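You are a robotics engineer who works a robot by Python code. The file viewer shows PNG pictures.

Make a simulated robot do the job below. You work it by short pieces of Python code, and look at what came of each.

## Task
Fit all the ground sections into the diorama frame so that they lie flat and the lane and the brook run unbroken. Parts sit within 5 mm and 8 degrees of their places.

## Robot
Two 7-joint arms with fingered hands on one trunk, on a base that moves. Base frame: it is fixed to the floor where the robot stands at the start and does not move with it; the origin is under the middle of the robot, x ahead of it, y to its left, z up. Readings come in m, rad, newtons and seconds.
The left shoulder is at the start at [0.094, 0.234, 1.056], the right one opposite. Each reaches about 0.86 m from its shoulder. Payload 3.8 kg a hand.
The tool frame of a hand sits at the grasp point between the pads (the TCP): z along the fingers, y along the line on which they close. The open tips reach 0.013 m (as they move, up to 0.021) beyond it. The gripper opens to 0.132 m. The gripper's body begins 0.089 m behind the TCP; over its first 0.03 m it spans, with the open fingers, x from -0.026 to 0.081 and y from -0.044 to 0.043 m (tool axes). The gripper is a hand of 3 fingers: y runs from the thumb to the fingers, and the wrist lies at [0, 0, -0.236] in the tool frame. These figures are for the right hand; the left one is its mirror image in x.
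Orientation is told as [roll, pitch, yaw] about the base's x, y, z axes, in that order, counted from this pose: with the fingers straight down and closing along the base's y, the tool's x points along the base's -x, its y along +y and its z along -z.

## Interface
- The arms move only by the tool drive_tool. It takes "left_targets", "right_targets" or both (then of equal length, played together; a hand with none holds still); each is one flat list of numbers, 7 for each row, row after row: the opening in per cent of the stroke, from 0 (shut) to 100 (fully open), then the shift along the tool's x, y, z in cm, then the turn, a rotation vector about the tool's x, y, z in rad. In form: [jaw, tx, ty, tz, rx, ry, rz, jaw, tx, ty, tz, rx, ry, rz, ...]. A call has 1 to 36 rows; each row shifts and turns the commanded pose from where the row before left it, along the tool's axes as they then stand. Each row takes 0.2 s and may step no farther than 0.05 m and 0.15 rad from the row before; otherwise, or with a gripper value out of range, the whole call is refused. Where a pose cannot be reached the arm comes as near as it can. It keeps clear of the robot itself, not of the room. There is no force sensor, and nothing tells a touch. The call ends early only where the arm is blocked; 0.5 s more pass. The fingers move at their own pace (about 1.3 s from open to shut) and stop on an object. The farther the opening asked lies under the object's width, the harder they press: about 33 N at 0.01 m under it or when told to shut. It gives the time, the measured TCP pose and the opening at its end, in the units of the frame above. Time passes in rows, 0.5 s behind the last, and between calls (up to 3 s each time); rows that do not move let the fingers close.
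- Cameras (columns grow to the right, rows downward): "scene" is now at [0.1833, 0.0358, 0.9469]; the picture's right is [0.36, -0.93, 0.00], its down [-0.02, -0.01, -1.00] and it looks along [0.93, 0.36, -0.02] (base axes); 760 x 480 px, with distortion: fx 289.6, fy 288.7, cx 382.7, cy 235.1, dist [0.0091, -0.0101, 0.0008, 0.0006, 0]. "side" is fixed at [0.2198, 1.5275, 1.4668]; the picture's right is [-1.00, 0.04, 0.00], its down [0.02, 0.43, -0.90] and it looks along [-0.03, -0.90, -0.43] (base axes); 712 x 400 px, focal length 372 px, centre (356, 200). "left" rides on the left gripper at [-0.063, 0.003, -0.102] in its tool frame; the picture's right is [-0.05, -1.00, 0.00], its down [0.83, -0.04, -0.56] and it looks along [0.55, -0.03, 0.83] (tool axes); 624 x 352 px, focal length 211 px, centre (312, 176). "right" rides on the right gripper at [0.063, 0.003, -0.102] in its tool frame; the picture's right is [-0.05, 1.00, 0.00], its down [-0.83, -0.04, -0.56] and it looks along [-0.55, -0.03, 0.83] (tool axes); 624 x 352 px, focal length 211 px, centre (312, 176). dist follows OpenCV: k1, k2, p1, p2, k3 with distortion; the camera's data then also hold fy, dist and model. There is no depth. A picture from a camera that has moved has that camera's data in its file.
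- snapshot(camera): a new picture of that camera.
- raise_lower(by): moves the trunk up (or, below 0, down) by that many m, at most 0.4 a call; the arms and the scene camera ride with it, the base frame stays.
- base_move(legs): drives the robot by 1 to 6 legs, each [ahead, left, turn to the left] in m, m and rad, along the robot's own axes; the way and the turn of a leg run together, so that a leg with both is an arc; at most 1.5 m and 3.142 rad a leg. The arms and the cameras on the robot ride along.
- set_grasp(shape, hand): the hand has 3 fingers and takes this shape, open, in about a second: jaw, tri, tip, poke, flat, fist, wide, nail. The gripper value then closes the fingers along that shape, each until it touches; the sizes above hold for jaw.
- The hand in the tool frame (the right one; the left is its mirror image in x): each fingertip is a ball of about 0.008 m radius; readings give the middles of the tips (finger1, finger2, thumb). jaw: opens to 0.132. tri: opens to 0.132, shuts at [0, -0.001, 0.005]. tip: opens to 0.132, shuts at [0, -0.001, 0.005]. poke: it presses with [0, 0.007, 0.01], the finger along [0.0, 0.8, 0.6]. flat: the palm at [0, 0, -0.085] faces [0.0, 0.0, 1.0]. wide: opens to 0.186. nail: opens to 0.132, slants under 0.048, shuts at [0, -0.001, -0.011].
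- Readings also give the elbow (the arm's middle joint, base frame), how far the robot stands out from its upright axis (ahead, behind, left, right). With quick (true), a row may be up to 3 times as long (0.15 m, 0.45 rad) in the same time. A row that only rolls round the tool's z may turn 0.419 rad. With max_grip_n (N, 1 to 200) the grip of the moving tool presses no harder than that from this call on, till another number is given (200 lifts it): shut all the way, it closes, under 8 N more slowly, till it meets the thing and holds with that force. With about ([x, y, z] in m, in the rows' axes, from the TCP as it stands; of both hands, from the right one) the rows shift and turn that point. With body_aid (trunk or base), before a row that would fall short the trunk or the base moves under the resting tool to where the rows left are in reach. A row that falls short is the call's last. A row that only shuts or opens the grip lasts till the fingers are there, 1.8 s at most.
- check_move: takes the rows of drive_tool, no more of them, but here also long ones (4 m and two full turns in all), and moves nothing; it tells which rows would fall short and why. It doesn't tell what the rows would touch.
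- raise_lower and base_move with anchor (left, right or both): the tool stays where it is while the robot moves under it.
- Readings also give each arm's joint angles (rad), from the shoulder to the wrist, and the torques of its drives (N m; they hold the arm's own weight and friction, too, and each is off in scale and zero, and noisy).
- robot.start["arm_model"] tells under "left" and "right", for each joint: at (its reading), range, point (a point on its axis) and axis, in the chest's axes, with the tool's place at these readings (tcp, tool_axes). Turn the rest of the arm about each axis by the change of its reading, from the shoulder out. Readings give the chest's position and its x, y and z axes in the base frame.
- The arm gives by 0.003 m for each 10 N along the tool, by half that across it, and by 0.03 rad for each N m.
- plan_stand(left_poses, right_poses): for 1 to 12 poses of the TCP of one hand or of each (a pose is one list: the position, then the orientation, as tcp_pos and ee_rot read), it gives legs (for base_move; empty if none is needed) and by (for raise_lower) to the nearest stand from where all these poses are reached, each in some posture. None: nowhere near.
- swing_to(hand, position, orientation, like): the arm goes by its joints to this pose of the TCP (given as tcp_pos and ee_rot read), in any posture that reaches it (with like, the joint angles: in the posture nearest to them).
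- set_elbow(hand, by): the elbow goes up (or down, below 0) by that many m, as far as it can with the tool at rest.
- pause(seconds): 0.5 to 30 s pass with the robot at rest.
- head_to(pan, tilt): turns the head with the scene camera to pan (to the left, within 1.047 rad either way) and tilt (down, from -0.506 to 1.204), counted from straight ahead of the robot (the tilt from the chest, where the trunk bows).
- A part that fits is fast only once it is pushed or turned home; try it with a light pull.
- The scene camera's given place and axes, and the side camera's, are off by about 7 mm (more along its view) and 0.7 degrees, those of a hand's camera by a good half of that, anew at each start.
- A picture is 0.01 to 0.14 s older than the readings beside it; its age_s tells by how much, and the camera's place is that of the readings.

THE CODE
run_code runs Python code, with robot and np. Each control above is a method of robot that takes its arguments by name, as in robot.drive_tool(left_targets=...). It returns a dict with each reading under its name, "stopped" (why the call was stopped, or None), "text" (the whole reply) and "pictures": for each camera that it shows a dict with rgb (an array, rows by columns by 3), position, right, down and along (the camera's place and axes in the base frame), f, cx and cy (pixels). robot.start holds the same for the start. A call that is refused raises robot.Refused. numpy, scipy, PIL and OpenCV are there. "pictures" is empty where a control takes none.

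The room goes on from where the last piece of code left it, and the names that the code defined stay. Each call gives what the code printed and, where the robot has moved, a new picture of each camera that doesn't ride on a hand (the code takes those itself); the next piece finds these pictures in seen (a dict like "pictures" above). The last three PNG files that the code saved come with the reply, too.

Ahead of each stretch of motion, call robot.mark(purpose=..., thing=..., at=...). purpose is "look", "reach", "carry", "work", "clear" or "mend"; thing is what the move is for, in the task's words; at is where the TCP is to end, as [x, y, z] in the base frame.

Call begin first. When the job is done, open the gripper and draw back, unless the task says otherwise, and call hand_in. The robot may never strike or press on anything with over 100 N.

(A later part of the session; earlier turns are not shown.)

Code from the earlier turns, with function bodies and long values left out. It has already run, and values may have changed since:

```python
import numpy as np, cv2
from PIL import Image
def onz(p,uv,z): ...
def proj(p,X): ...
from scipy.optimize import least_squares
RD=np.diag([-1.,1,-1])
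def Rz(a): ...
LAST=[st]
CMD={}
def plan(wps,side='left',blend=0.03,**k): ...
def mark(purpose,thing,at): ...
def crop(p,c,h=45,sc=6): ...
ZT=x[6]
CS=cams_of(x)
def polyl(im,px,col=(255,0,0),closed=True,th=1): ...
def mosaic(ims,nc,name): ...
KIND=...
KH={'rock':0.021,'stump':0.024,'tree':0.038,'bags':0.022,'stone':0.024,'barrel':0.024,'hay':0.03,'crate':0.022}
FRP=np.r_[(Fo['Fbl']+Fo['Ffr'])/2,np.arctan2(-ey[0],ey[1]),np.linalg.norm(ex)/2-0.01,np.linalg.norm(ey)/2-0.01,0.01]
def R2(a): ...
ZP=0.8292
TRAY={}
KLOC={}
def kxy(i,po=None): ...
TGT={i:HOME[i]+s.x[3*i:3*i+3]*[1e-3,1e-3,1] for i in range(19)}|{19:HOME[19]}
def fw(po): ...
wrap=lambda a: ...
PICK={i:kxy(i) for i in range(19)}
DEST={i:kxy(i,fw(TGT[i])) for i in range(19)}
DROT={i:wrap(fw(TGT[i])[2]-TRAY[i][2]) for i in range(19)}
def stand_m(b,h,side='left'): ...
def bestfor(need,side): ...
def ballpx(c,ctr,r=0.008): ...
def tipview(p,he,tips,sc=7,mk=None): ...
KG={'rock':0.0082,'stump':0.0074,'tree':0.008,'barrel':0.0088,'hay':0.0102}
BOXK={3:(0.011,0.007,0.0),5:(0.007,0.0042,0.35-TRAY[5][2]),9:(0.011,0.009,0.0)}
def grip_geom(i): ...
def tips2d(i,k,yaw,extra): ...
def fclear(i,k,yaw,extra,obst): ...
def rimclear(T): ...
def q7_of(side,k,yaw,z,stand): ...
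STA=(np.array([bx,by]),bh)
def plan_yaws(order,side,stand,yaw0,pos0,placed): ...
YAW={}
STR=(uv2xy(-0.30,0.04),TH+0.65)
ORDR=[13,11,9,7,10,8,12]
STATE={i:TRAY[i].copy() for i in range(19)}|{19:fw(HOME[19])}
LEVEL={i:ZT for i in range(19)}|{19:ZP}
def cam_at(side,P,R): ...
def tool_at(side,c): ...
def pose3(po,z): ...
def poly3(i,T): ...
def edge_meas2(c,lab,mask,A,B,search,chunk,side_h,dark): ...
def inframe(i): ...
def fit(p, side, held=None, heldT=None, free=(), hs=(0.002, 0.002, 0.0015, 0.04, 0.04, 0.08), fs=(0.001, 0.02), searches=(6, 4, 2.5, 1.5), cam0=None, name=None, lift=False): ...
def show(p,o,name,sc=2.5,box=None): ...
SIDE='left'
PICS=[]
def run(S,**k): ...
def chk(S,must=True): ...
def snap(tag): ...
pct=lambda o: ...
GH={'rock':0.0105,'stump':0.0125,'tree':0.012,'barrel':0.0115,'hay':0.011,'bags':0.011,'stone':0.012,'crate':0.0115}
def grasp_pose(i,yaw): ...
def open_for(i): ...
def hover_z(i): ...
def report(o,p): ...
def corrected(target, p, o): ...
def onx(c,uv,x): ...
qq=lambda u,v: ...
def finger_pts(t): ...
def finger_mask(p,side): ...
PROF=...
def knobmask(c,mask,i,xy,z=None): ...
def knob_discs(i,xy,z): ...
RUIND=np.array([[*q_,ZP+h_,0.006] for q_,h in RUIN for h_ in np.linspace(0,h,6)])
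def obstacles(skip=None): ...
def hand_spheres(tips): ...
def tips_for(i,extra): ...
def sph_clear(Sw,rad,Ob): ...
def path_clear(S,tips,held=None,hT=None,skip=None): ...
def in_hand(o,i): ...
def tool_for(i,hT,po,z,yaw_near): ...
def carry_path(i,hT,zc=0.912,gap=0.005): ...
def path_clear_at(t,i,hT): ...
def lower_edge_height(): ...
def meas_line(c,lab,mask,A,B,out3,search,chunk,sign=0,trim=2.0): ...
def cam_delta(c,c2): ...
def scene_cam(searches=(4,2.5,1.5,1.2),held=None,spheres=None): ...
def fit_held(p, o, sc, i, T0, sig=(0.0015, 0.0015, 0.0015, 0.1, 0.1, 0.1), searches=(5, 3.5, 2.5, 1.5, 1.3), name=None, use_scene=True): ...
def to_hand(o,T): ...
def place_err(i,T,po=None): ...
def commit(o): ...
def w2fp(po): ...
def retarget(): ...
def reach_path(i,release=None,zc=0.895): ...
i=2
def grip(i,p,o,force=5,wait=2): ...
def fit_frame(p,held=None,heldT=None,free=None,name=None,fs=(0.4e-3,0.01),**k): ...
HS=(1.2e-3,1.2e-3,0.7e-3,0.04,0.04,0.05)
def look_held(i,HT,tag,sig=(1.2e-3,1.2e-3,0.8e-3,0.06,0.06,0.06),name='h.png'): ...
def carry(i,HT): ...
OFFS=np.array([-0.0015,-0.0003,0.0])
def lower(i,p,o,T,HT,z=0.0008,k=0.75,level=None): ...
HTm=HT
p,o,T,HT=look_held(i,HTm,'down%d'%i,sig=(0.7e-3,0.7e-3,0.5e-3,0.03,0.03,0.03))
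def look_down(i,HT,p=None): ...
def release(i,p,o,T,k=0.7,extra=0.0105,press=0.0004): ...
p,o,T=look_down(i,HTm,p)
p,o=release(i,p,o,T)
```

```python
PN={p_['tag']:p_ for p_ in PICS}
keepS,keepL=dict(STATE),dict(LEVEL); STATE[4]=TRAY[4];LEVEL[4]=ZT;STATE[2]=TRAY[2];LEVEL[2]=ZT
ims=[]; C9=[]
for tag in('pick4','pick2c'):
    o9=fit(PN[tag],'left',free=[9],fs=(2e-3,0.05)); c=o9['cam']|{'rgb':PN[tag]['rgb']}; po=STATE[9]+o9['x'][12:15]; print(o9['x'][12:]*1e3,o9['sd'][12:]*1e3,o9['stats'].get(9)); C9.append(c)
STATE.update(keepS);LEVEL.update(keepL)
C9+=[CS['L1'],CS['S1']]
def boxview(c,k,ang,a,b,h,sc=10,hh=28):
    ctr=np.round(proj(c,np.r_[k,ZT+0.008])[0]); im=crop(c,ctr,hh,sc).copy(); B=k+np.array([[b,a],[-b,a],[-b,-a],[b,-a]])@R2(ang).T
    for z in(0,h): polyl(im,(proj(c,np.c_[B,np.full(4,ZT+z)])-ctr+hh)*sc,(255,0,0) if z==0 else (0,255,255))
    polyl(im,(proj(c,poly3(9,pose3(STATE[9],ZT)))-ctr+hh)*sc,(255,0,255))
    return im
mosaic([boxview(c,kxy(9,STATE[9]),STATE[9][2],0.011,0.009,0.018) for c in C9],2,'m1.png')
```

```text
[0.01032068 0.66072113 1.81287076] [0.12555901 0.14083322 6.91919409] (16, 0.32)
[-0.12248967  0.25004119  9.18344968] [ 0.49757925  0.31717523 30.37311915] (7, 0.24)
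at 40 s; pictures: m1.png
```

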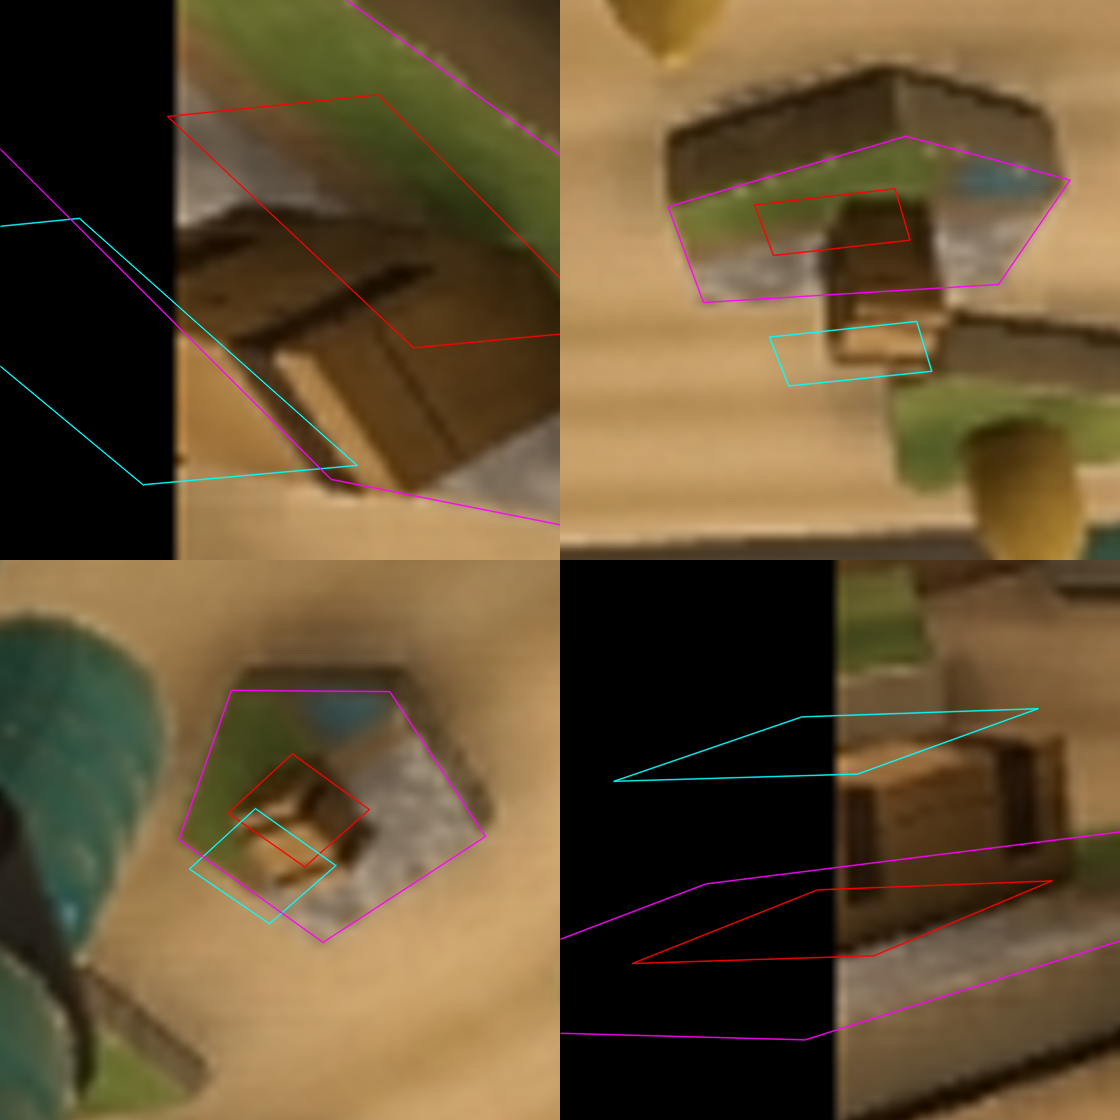

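```python
k0=kxy(9,STATE[9]); cl9=[(0,(278,352),(1,1,1)),(0,(415,492),(1,-1,1)),(0,(478,243),(1,1,0)),(1,(285,305),(1,1,1)),(1,(385,303),(1,-1,1)),(1,(268,365),(-1,1,1)),(1,(368,365),(-1,-1,1)),(1,(280,198),(1,1,0)),(1,(365,198),(1,-1,0)),(3,(505,178),(1,-1,1)),(3,(515,318),(1,-1,0))]
def r9(x):
    out=[]
    for ci,uv,s in cl9:
        c=C9[ci]; ctr=np.round(proj(c,np.r_[k0,ZT+0.008])[0]); X=np.r_[x[:2]+R2(x[2])@np.array([s[0]*x[3],s[1]*x[4]]),ZT+s[2]*x[5]]
        out.append(proj(c,X)[0]-(np.array(uv)/10+ctr-28))
    return np.concatenate(out)
s=least_squares(r9,np.r_[k0,0,0.011,0.0075,0.016],loss='soft_l1',x_scale=[1e-3,1e-3,.1,1e-3,1e-3,1e-3]); print(s.x.round(4),s.fun.round(1),(s.x[:2]-k0)*1e3)
KLOC[9]=R2(-STATE[9][2])@(s.x[:2]-STATE[9][:2]); BOXK[9]=(s.x[3],s.x[4],s.x[2]+np.pi/2-STATE[9][2]); KH['crate']=s.x[5]; PROF['crate']=([0,s.x[5]*1e3],[12.5,12.5]); GH['crate']=0.0105
PICK[9]=kxy(9); DEST[9]=kxy(9,fw(TGT[9]))
KG.update(rock=0.0072,tree=0.0069,stump=0.0068,barrel=0.008,hay=0.0095)
def clear3(i,k,z,yaw,extra,Ob):
    HS_=hand_spheres(tips_for(i,extra)); R=Rz(yaw)@RD; d=grip_geom(i)[2]; P=np.r_[k-d*R[:2,1],z+GH[KIND[i]]+0.0045]
    return min(0.03,sph_clear(HS_[:,:3]@R.T+P,HS_[:,3],Ob))
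def plan_yaws(order,side,stand,yaw0,pos0,placed,show_=True):
    ys=np.arange(-4.5,4.5,0.04); placed=list(placed); prev=(np.array([yaw0]),np.zeros(1),pos0); back=[]
    for i in order:
        qa,_,aza=q7_of(side,PICK[i],0,0.84,stand); qb,_,azb=q7_of(side,DEST[i],0,0.85,stand); cand=ys
        if i in BOXK: cand=np.array([FRP[2]+BOXK[i][2]+np.pi/2+k*np.pi for k in range(-3,3)])
        ob=np.concatenate([knob_discs(j,DEST[j],ZP) for j in placed]+[RUIND]); oa=np.concatenate([knob_discs(j,PICK[j],ZT) for j in range(19) if j!=i and j not in placed]+[RUIND])
        cost=[];inf=[]
        for y in cand:
            yp=y-DROT[i]; cb=clear3(i,DEST[i],ZP,y,0.0045,ob); ca=min(clear3(i,PICK[i],ZT,yp,0.0095,oa),rimclear(tips2d(i,PICK[i],yp,0.0095))+0.004)
            j1=qa[6]+yp-aza; j2=qb[6]+y-azb
            cost.append(2500*max(0,0.007-cb)+2500*max(0,0.005-ca)+100*max(0,abs(j1)-2.55)+100*max(0,abs(j2)-2.55)+0.3*(j1**2+j2**2)); inf.append((cb,ca,j1,j2))
        free=np.linalg.norm(PICK[i]-prev[2])/0.042*0.14
        dy=np.abs((cand-DROT[i])[:,None]-prev[0][None]); tot=prev[1][None]+np.maximum(0,dy-free)/0.14+dy*1.0
        back.append((cand,tot.argmin(1),inf)); prev=(cand,tot.min(1)+np.array(cost),DEST[i]); placed.append(i)
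    k=int(prev[1].argmin()); total=prev[1].min(); out={}
    for i,(cand,bp,inf) in list(zip(order,back))[::-1]: out[i]=(cand[k],)+inf[k]; k=bp[k]
    if show_:
        print('cost',round(total,1))
        for i in order: print(i,'pick yaw %.2f place %.2f clear %.1f %.1f q7 %.2f %.2f'%(out[i][0]-DROT[i],out[i][0],out[i][1]*1e3,out[i][2]*1e3,out[i][3],out[i][4]))
    return out,total
ORDA=[5,16,17,0,6,1,3,15,14,18]
oy,_=plan_yaws(ORDA,'left',STA,CMD['left'][5],CMD['left'][:2],[4,2])
for j in ORDA: YAW[j]=oy[j][0]
_=plan_yaws(ORDR,'right',STR,STR[1],STR[0],[4,2]+ORDA)
```

```text
[0.5866 0.4467 0.2186 0.0104 0.0072 0.0154] [ 0.3 -0.9 -0.2  0.1  3.2 -1.1  0.5  0.4  0.1  0.3  1.6  0.2  0.9 -0.
 -0.6 -0.2  0.2 -0.4 -0.4  0.4 -0.3  1.2] [-0.00769705 -7.20232568]
cost 32.6
5 pick yaw -1.22 place 1.63 clear 10.7 30.0 q7 -2.24 1.04
16 pick yaw 2.38 place 0.50 clear 18.8 30.0 q7 2.55 -0.08
17 pick yaw 1.67 place -1.14 clear 24.0 30.0 q7 2.11 -1.75
0 pick yaw -0.23 place -1.50 clear 10.9 10.8 q7 -1.45 -1.90
6 pick yaw 0.19 place 0.50 clear 7.1 12.4 q7 -1.60 -0.17
1 pick yaw 0.51 place 1.86 clear 30.0 30.0 q7 -0.85 1.38
3 pick yaw 1.93 place 1.99 clear 23.4 27.0 q7 -0.05 1.18
15 pick yaw 0.09 place 2.66 clear 9.2 20.1 q7 0.06 1.51
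14 pick yaw 2.05 place 3.38 clear 19.8 6.6 q7 1.50 2.40
18 pick yaw 1.98 place 2.26 clear 13.4 30.0 q7 2.54 1.32
cost 21.9
13 pick yaw -0.88 place 0.70 clear 10.8 5.1 q7 -1.83 -0.41
11 pick yaw 0.09 place 1.94 clear 7.5 30.0 q7 -1.64 0.78
9 pick yaw 0.22 place 0.23 clear 4.0 30.0 q7 -1.50 -0.74
7 pick yaw 1.83 place 0.74 clear 10.2 30.0 q7 0.01 -0.02
10 pick yaw 1.13 place 1.66 clear 9.9 17.8 q7 -0.96 1.00
8 pick yaw 2.09 place -0.26 clear 12.4 21.6 q7 -0.06 -1.06
12 pick yaw -0.25 place 2.14 clear 7.3 10.4 q7 -2.43 1.25
at 40 s; pictures: none, as the robot has not moved
```

```python
def reach(i,prev):
    S,g=reach_path(i,release=prev); chk(S); mark('reach','ground section',g); r=run(S)
    p=snap('pick%d'%i); o=fit(p,SIDE,free=[i],name='f.png'); report(o,p); print('section off by',(o['x'][12:]*1e3).round(1)); commit(o)
    c=o['cam']|{'rgb':p['rgb']}; k=kxy(i,STATE[i]); ctr=np.round(proj(c,np.r_[k,ZT+0.01])[0]); im=crop(c,ctr,32,10).copy(); f=lambda X:(proj(c,X)-ctr+32)*10
    if i in BOXK:
        a,b,an=BOXK[i]; B=k+np.array([[b,a],[-b,a],[-b,-a],[b,-a]])@R2(an+STATE[i][2]).T
        for z in(0,KH[KIND[i]]): polyl(im,f(np.c_[B,np.full(4,ZT+z)]),(255,0,0) if z==0 else (0,255,255))
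    else:
        hh,rr=PROF[KIND[i]]; a=np.linspace(0,2*np.pi,30)
        for h_,r_ in zip(hh,rr): polyl(im,f(np.c_[k[0]+r_/1e3*np.cos(a),k[1]+r_/1e3*np.sin(a),np.full(30,ZT+h_/1e3)]),(255,0,0) if h_==0 else (0,255,255))
    Image.fromarray(im).save('k.png'); return p,o
i=5; p,o=reach(5,2)
```

```text
reach rows 9 z 0.895 clear 8.5
t 41.8 stopped None tcp [0.7723, 0.3821, 0.8629] [0.0, -0.003, -1.22] err mm [-0.6 -1.4  0.6] rot [-0.003 -0.001  0.001] open 0.0237 q [1.578, 2.152, -1.276, 1.932, -1.241, 1.309, -2.25]
fit med 0.51 vision-read [-0.2 -0.7 -0.7] vision-cmd [-1.7 -2.2 -0.3] [-2. -1.  1.] {0: (17, 0.25), 1: (9, 0.94), 5: (19, 0.12), 6: (7, 0.77), 7: (12, 0.93), 8: (8, 0.93), 10: (2, 1.18), 11: (12, 0.44)}
section off by [ 0.1 -0.1 -0.4]
at 42 s; pictures: scene, side, f.png, k.png
```

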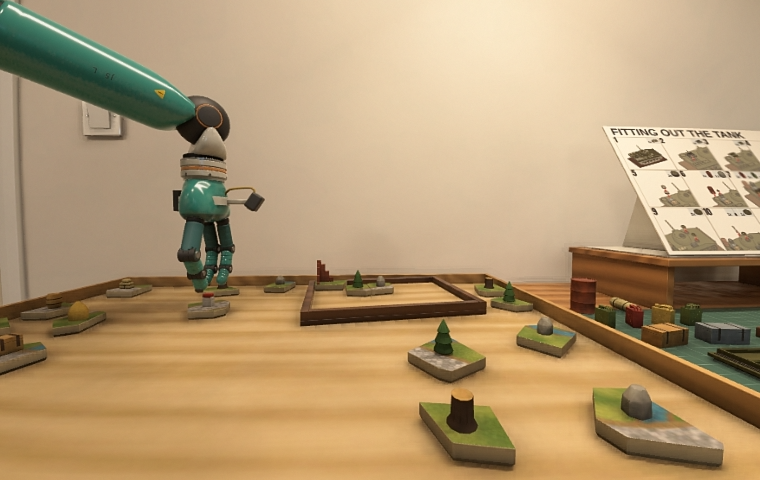

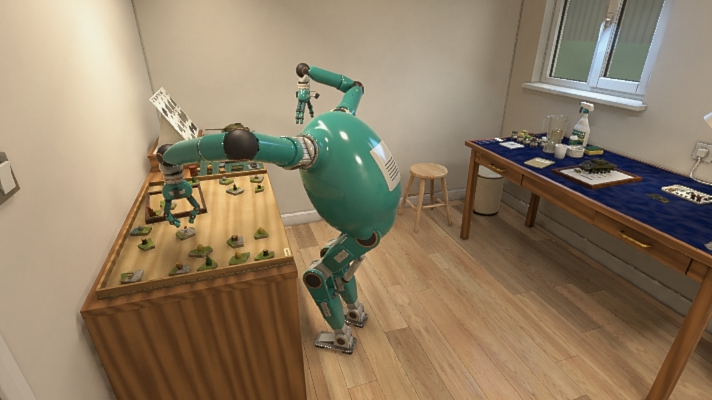

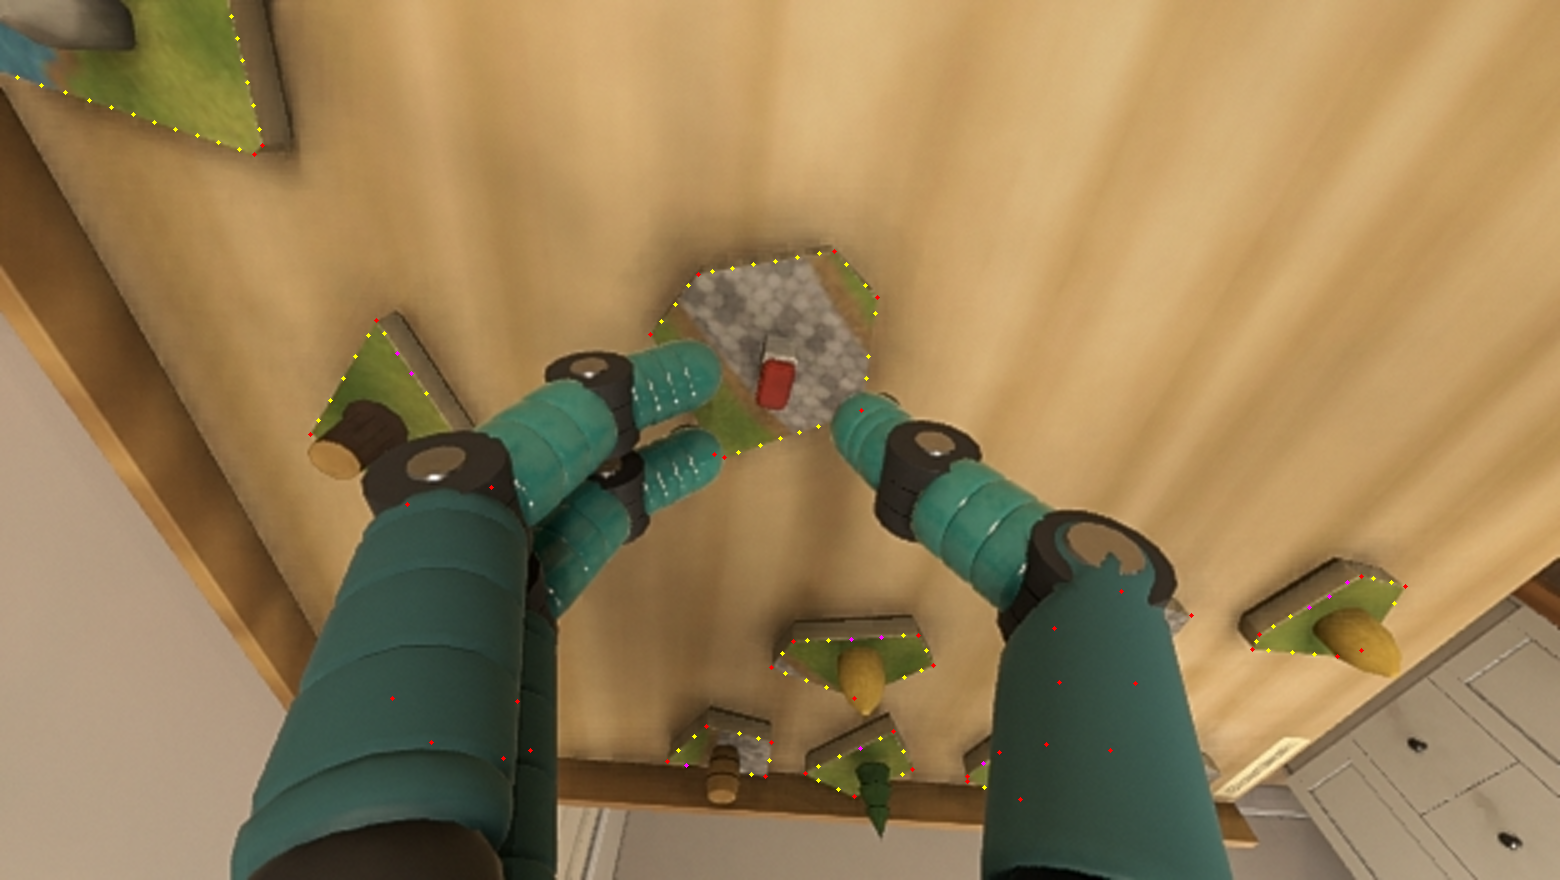

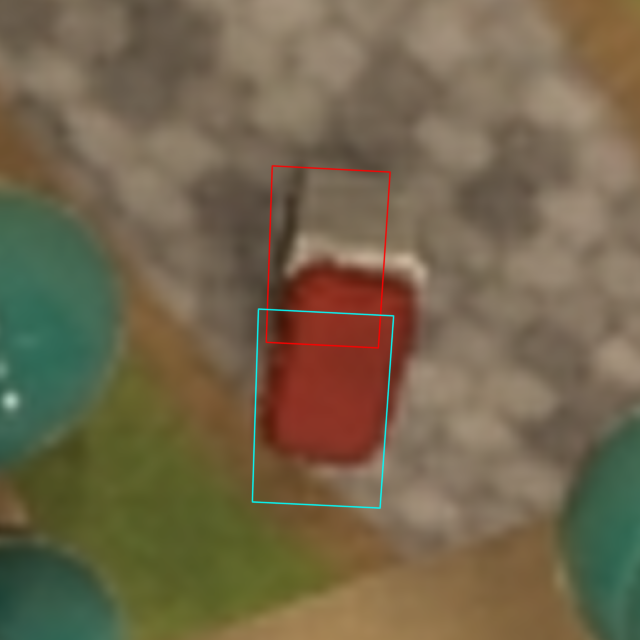

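```python
c=o['cam']; k=kxy(5,STATE[5]); ctr=np.round(proj(c,np.r_[k,ZT+0.01])[0]); g_=lambda u,v:np.array([u,v])/10+ctr-32
a=onz(c,g_(357,258),ZT+0.015)[0]; b=onz(c,g_(323,468),ZT+0.015)[0]; e=onz(c,g_(361,174),ZT)[0]; print((a-np.r_[k,0])*1e3,(b-np.r_[k,0])*1e3,(e-np.r_[k,0])*1e3)
KLOC[5]=R2(-STATE[5][2])@((a+b)[:2]/2-STATE[5][:2]); ang=np.arctan2(*(a-b)[1::-1])+np.pi/2; print(ang)
BOXK[5]=(0.007,0.0038,ang-STATE[5][2]); GH['stone']=0.0105; KH['stone']=0.02; PROF['stone']=([0,20],[8,8]); YAW[5]=ang-np.pi/2+DROT[5]; print(YAW[5],grip_geom(5))
p,o,HT=grip(5,p,o,5,1)
Image.fromarray(crop(p,(310,155),60,7)).save('z.png')
```

```text
[ 6.17907033e-01 -7.30181359e+00  8.36292360e+02] [ -3.44114162   8.19991273 836.29236024] [ 2.52692161e-01 -7.04004058e+00  8.21292360e+02]
0.2560954030202518
1.5389046747418778 (np.float64(0.010044997998398399), 0.0118, np.float64(0.00037750100080080054), np.float64(0.004844997998398395))
t 44.1 stopped None tcp [0.7716, 0.3855, 0.8376] [0.002, 0.002, -1.317] err mm [-0.3 -0.2  1. ] rot [ 0.    -0.002 -0.001] open 0.0025 q [1.541, 2.133, -1.318, 1.941, -1.271, 1.237, -2.335]
[[-0.0116, 0.0099, 0.0058], [0.0119, 0.0041, 0.004], [0.0005, -0.0103, 0.0038]]
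fit med 0.81 vision-read [-0.4 -1.5 -0.4] vision-cmd [-1.2 -2.1 -0.4] [ 3. -0.  2.] {0: (17, 0.3), 1: (12, 1.09), 5: (16, 0.69), 6: (9, 0.66), 7: (10, 0.94), 8: (8, 1.21), 9: (8, 0.75), 10: (2, 1.42), 11: (14, 1.29)}
moved [   1.4   -0.7 -326.3] handle in tool [-0.2  1.3 15. ]
at 44 s; pictures: scene, side, f.png, z.png
```

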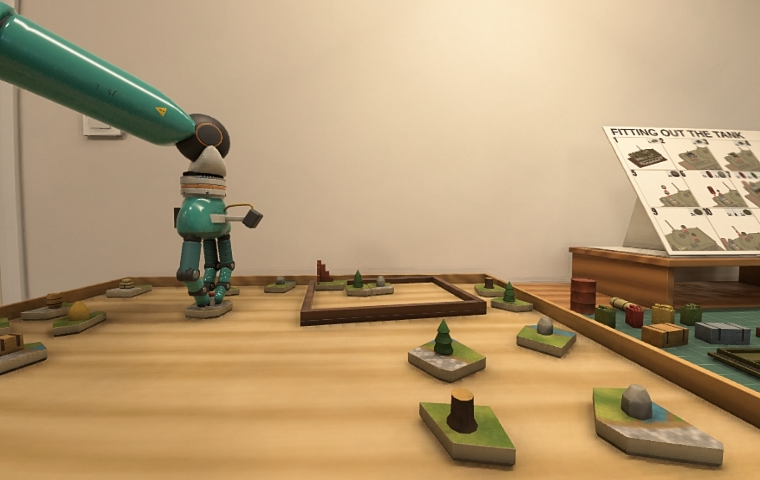

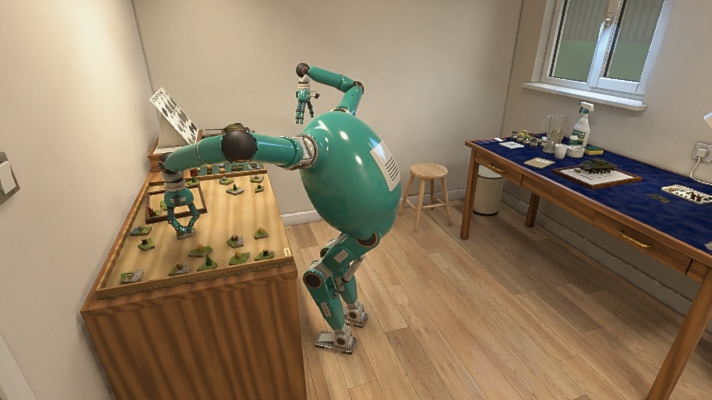

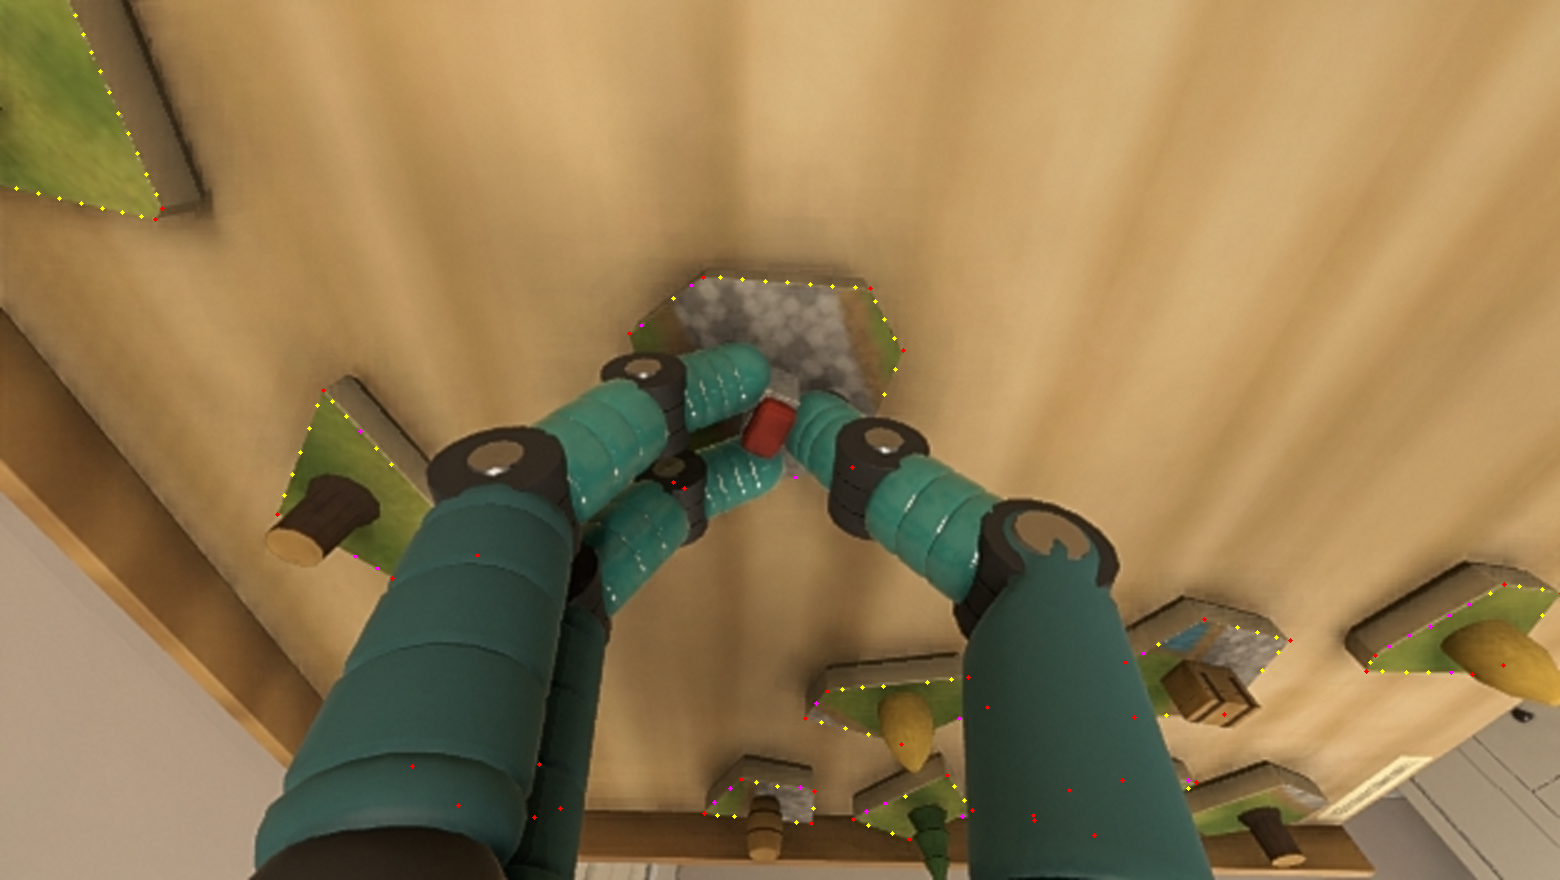

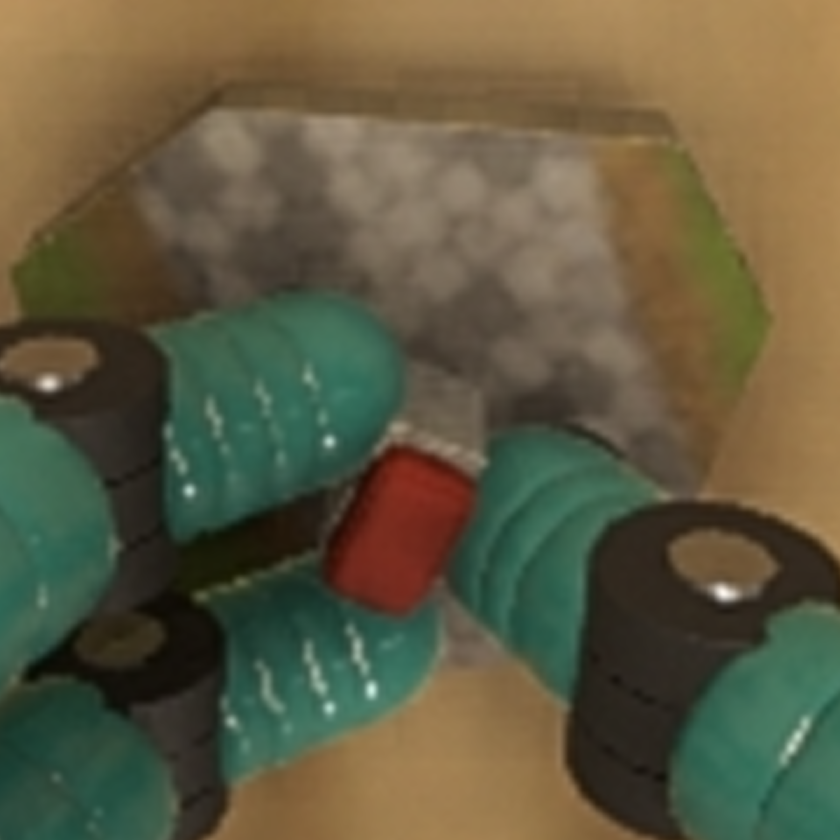

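```python
t=CMD[SIDE].copy(); t[2]+=0.012
mark('carry','ground section',np.r_[DEST[5],0.845]); r=run(plan([np.r_[t,0]],vmax=0.008,v0=0.7,v1=0.7)); print(r['left_fingertips'])
p=snap('lift5'); o=fit(p,SIDE,held=5,heldT=HT,hs=HS); print((o['x'][6:12]*1e3).round(1))
sc=scene_cam(held=5); T,sd_=fit_held(p,o,sc,5,(o['P']+o['R']@HT[0],o['R']@HT[1]),sig=(1.2e-3,1.2e-3,0.8e-3,0.06,0.06,0.08),name='h.png'); HT=to_hand(o,T); print(T[0])
```

```text
t 44.9 stopped None tcp [0.7707, 0.385, 0.8505] [0.003, 0.002, -1.317] err mm [-1.2 -0.7  1.9] rot [ 0.    -0.003 -0.001] open 0.0027 q [1.552, 2.145, -1.292, 1.937, -1.257, 1.272, -2.34]
[[-0.0116, 0.0099, 0.0058], [0.0118, 0.0058, 0.0036], [0.0005, -0.0103, 0.0038]]
[ 0.3 -0.2  0.3 21.5 21.8 38.9]
held d [  0.5   0.1   0.3  -0.5  41.8 -34.3   0.2   0.1   0.5] sd [ 0.2  0.1  0.3  7.4 13.   7.1] n [23, 11] med [0.43, 0.22] tilt deg [ 2.3 -0.1]
[0.77403923 0.38331054 0.83426685]
at 45 s; pictures: scene, side, h.png
```

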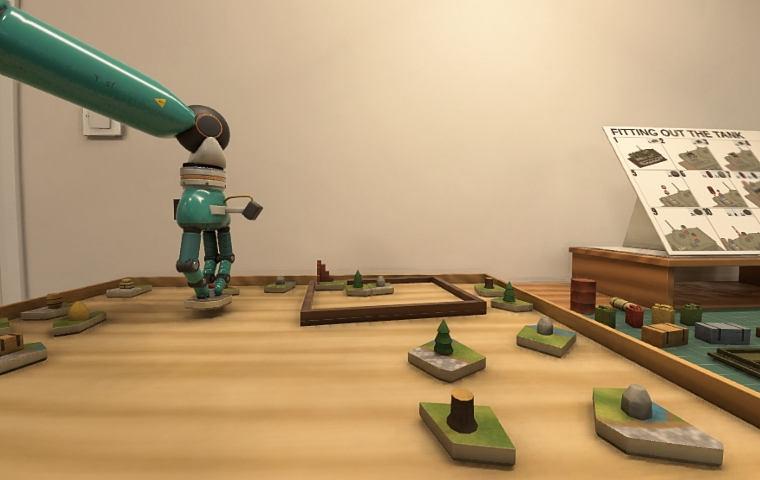

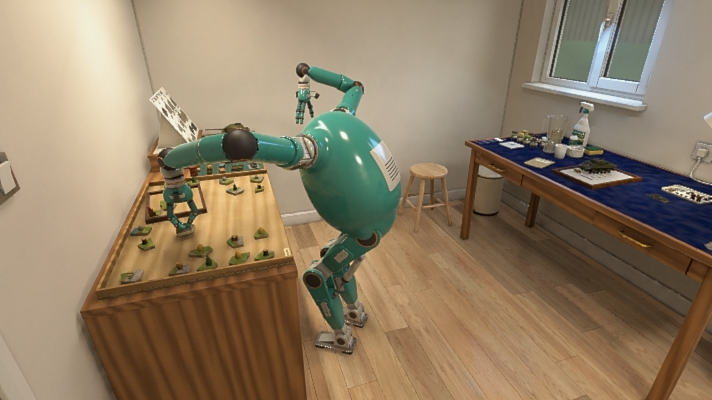

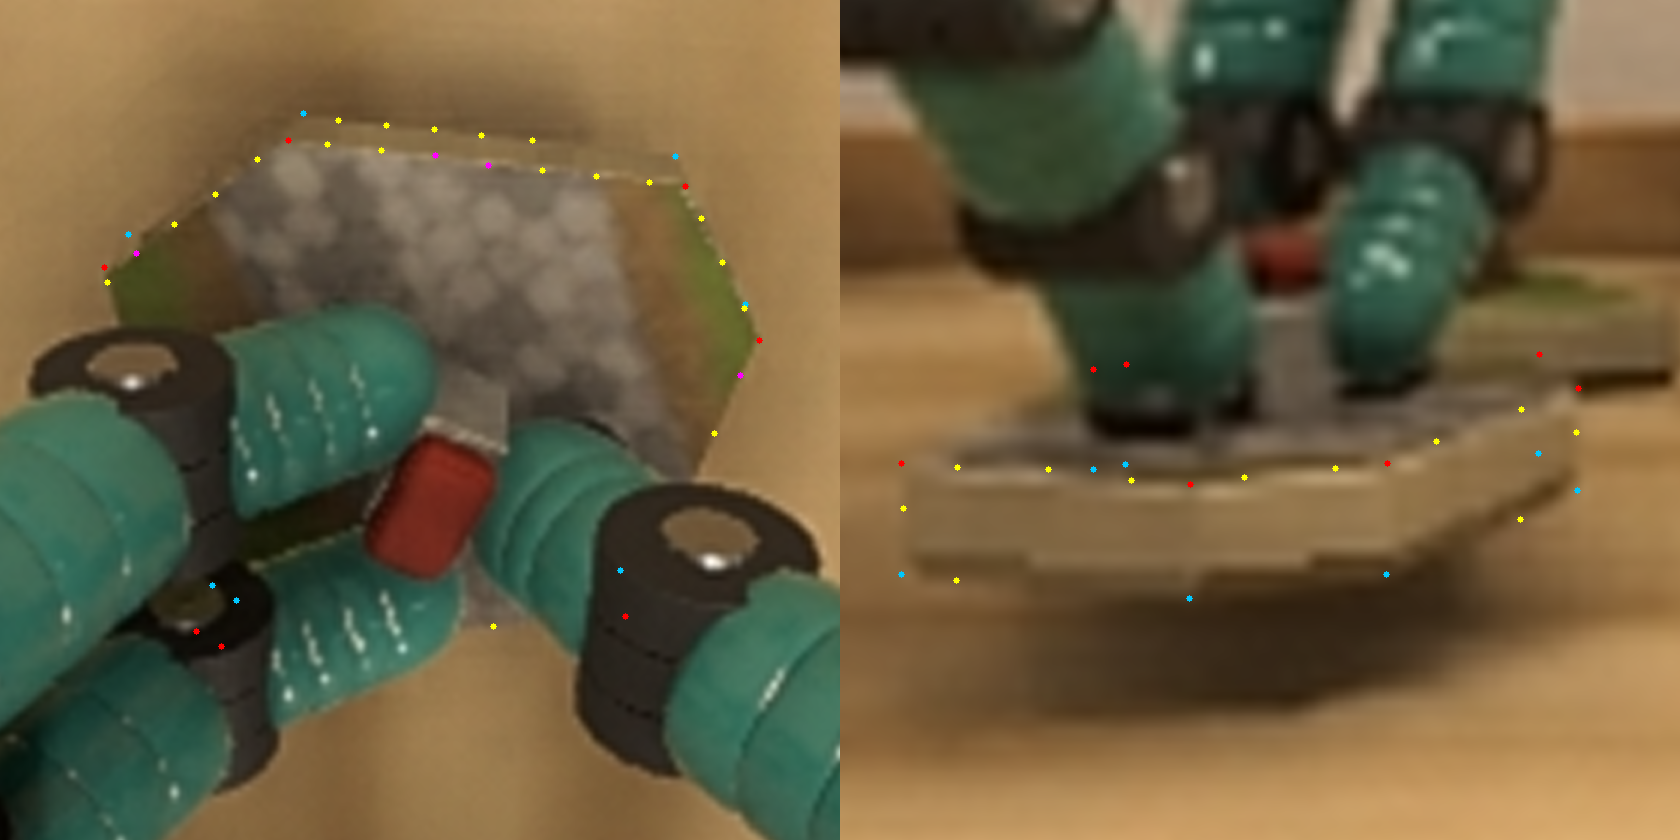

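```python
OFFS=np.array([-0.0014,-0.001,0.0])
p,o,T,HT=carry(5,HT)
```

```text
carry rows 27 z 0.912 clear 17.4 12.3
t 50.7 stopped None tcp [0.8625, 0.1812, 0.8605] [0.046, -0.006, 1.902] err mm [-0.6 -0.2 -0.3] rot [-0.001  0.005 -0.   ] open 0.0027 q [1.714, 1.47, -1.082, 1.614, -1.429, 1.625, 1.269]
[[-0.0116, 0.0099, 0.0058], [0.0118, 0.0058, 0.0036], [0.0005, -0.0103, 0.0038]]
fit med 0.30 vision-read [-2.4  1.1 -0.1] vision-cmd [-3.1  0.5  0.1] [-3.  1.  1.] {2: (12, 0.18), 4: (4, 0.26), 19: (19, 0.52), 5: (17, 0.4), 'fo': (41, 0.36), 'fi': (42, 0.24)}
held d [  0.1   0.3   0.1   2.5   2.  -17.7   0.    0.    0.1] sd [ 0.2  0.1  0.3 10.9 14.4  8. ] n [22, 10] med [0.56, 0.3] tilt deg [0.2 0. ]
err mm [-0.76  2.35] yaw -1.0 deg z 17.2 tilt [0.2 0. ]
at 51 s; pictures: scene, side, f.png, h.png
```

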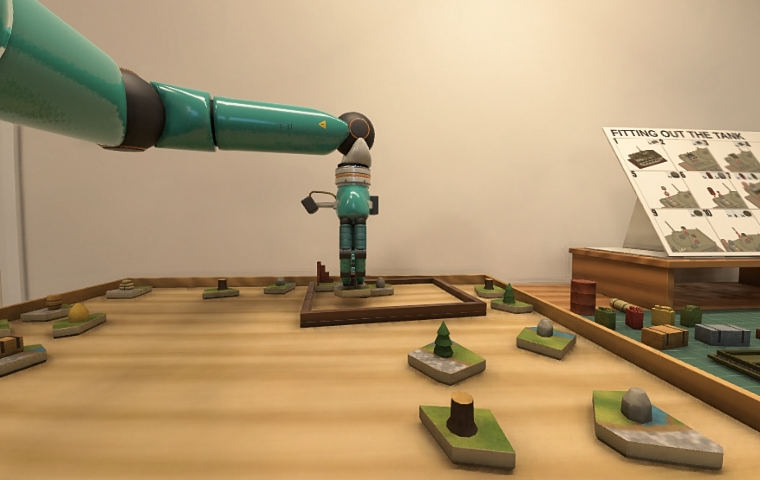

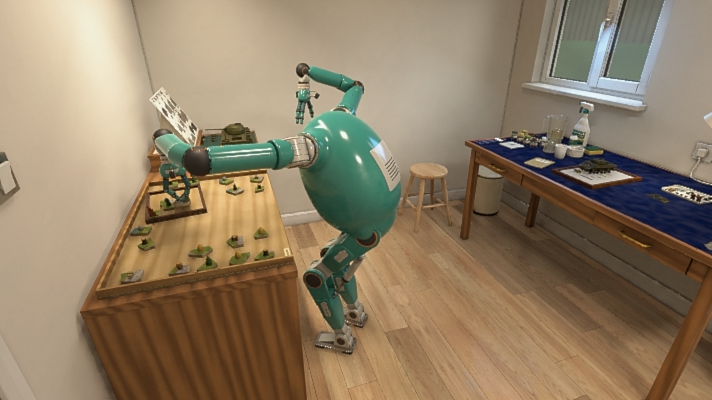

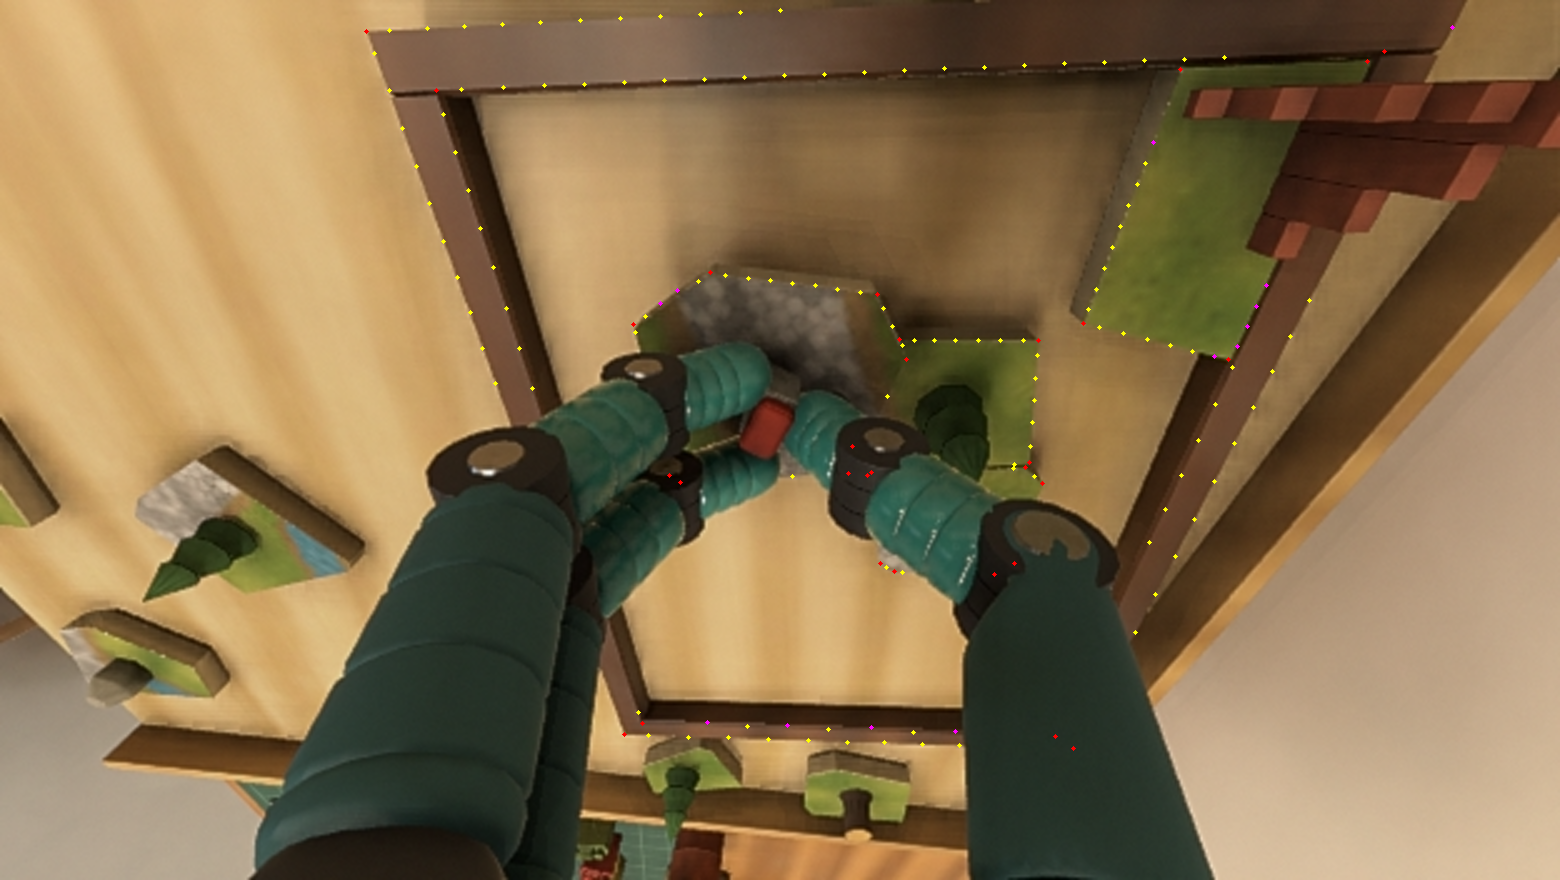

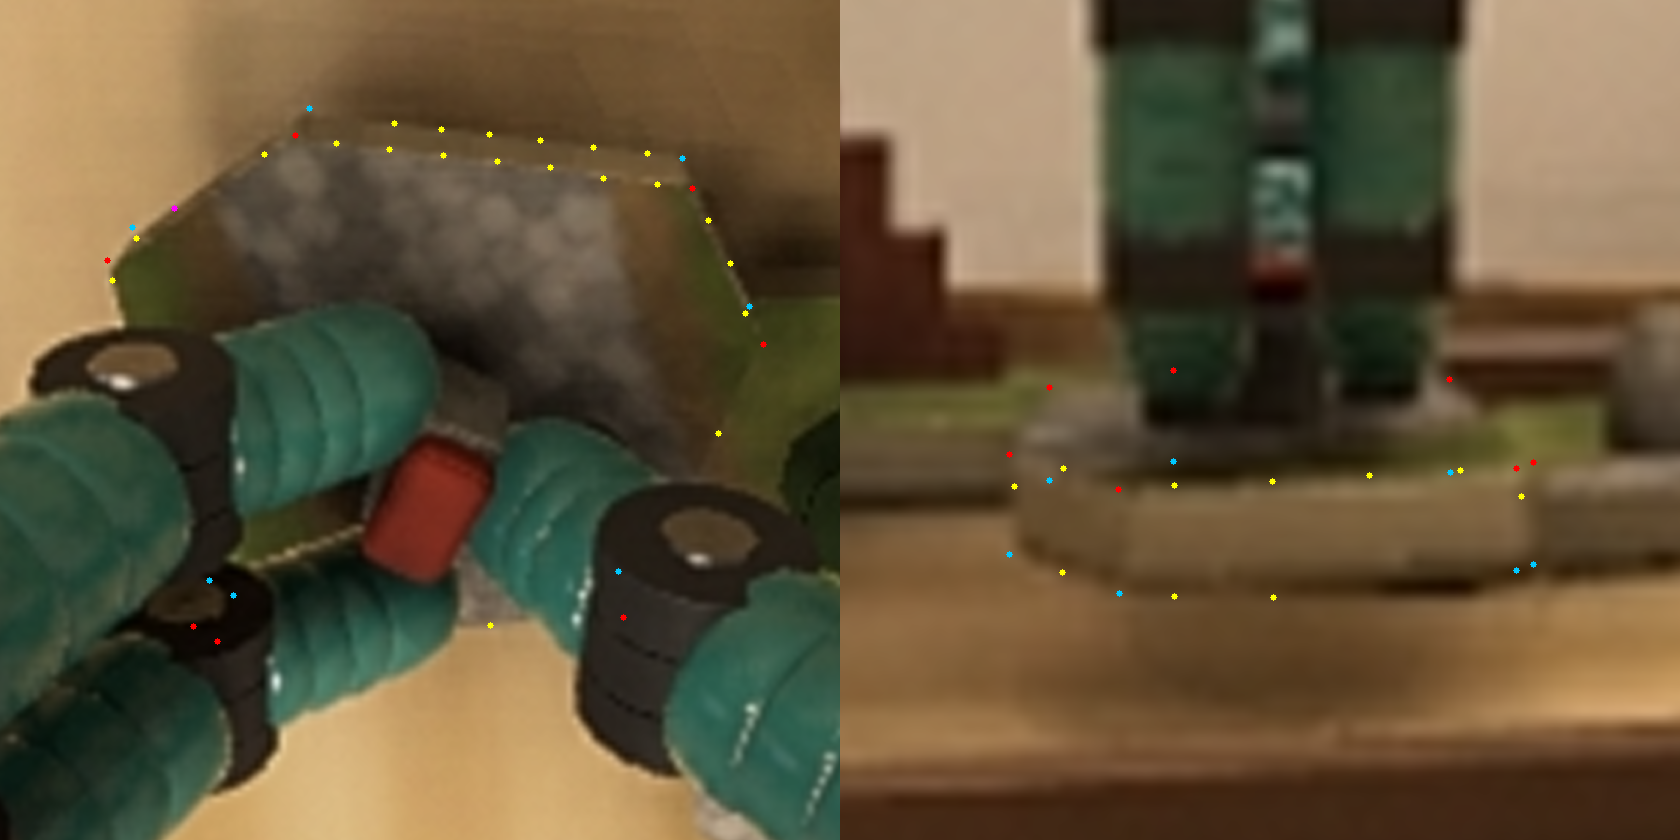

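```python
lower(5,p,o,T,HT,k=1.0)
p,o,T=look_down(5,HT)
```

```text
tightest seams [((2, 11), [0.6, 1.2]), ((10, -2), [0.6, 0.7]), ((4, 16), [0.6, 0.7]), ((13, 19), [0.6, 0.6])]
t 51.8 stopped None tcp [0.8645, 0.179, 0.8443] [0.046, -0.006, 1.921] err mm [-0.2 -0.6 -0.1] rot [-0.001  0.005 -0.   ] open 0.0027 q [1.686, 1.456, -1.091, 1.611, -1.447, 1.592, 1.285]
[[-0.0116, 0.0099, 0.0058], [0.0118, 0.0058, 0.0036], [0.0005, -0.0103, 0.0038]]
fit med 0.32 vision-read [-3.3  1.4  0.2] vision-cmd [-2.9  0.5 -0.1] [-3.  2. -1.] {2: (12, 0.35), 4: (5, 0.18), 19: (23, 0.51), 5: (16, 0.29), 'fo': (31, 0.32), 'fi': (48, 0.27)}
in hand [ -0.   -0.    0.1   2.2   1.3 -20. ] err mm [ 0.22 -0.09] yaw 1.1 deg z 0.5 tilt [ 0.1 -0. ] others {2: [0.0, -0.2, 5.5], 4: [-0.2, -0.1, 0.1]}
at 52 s; pictures: scene, side, f.png
```

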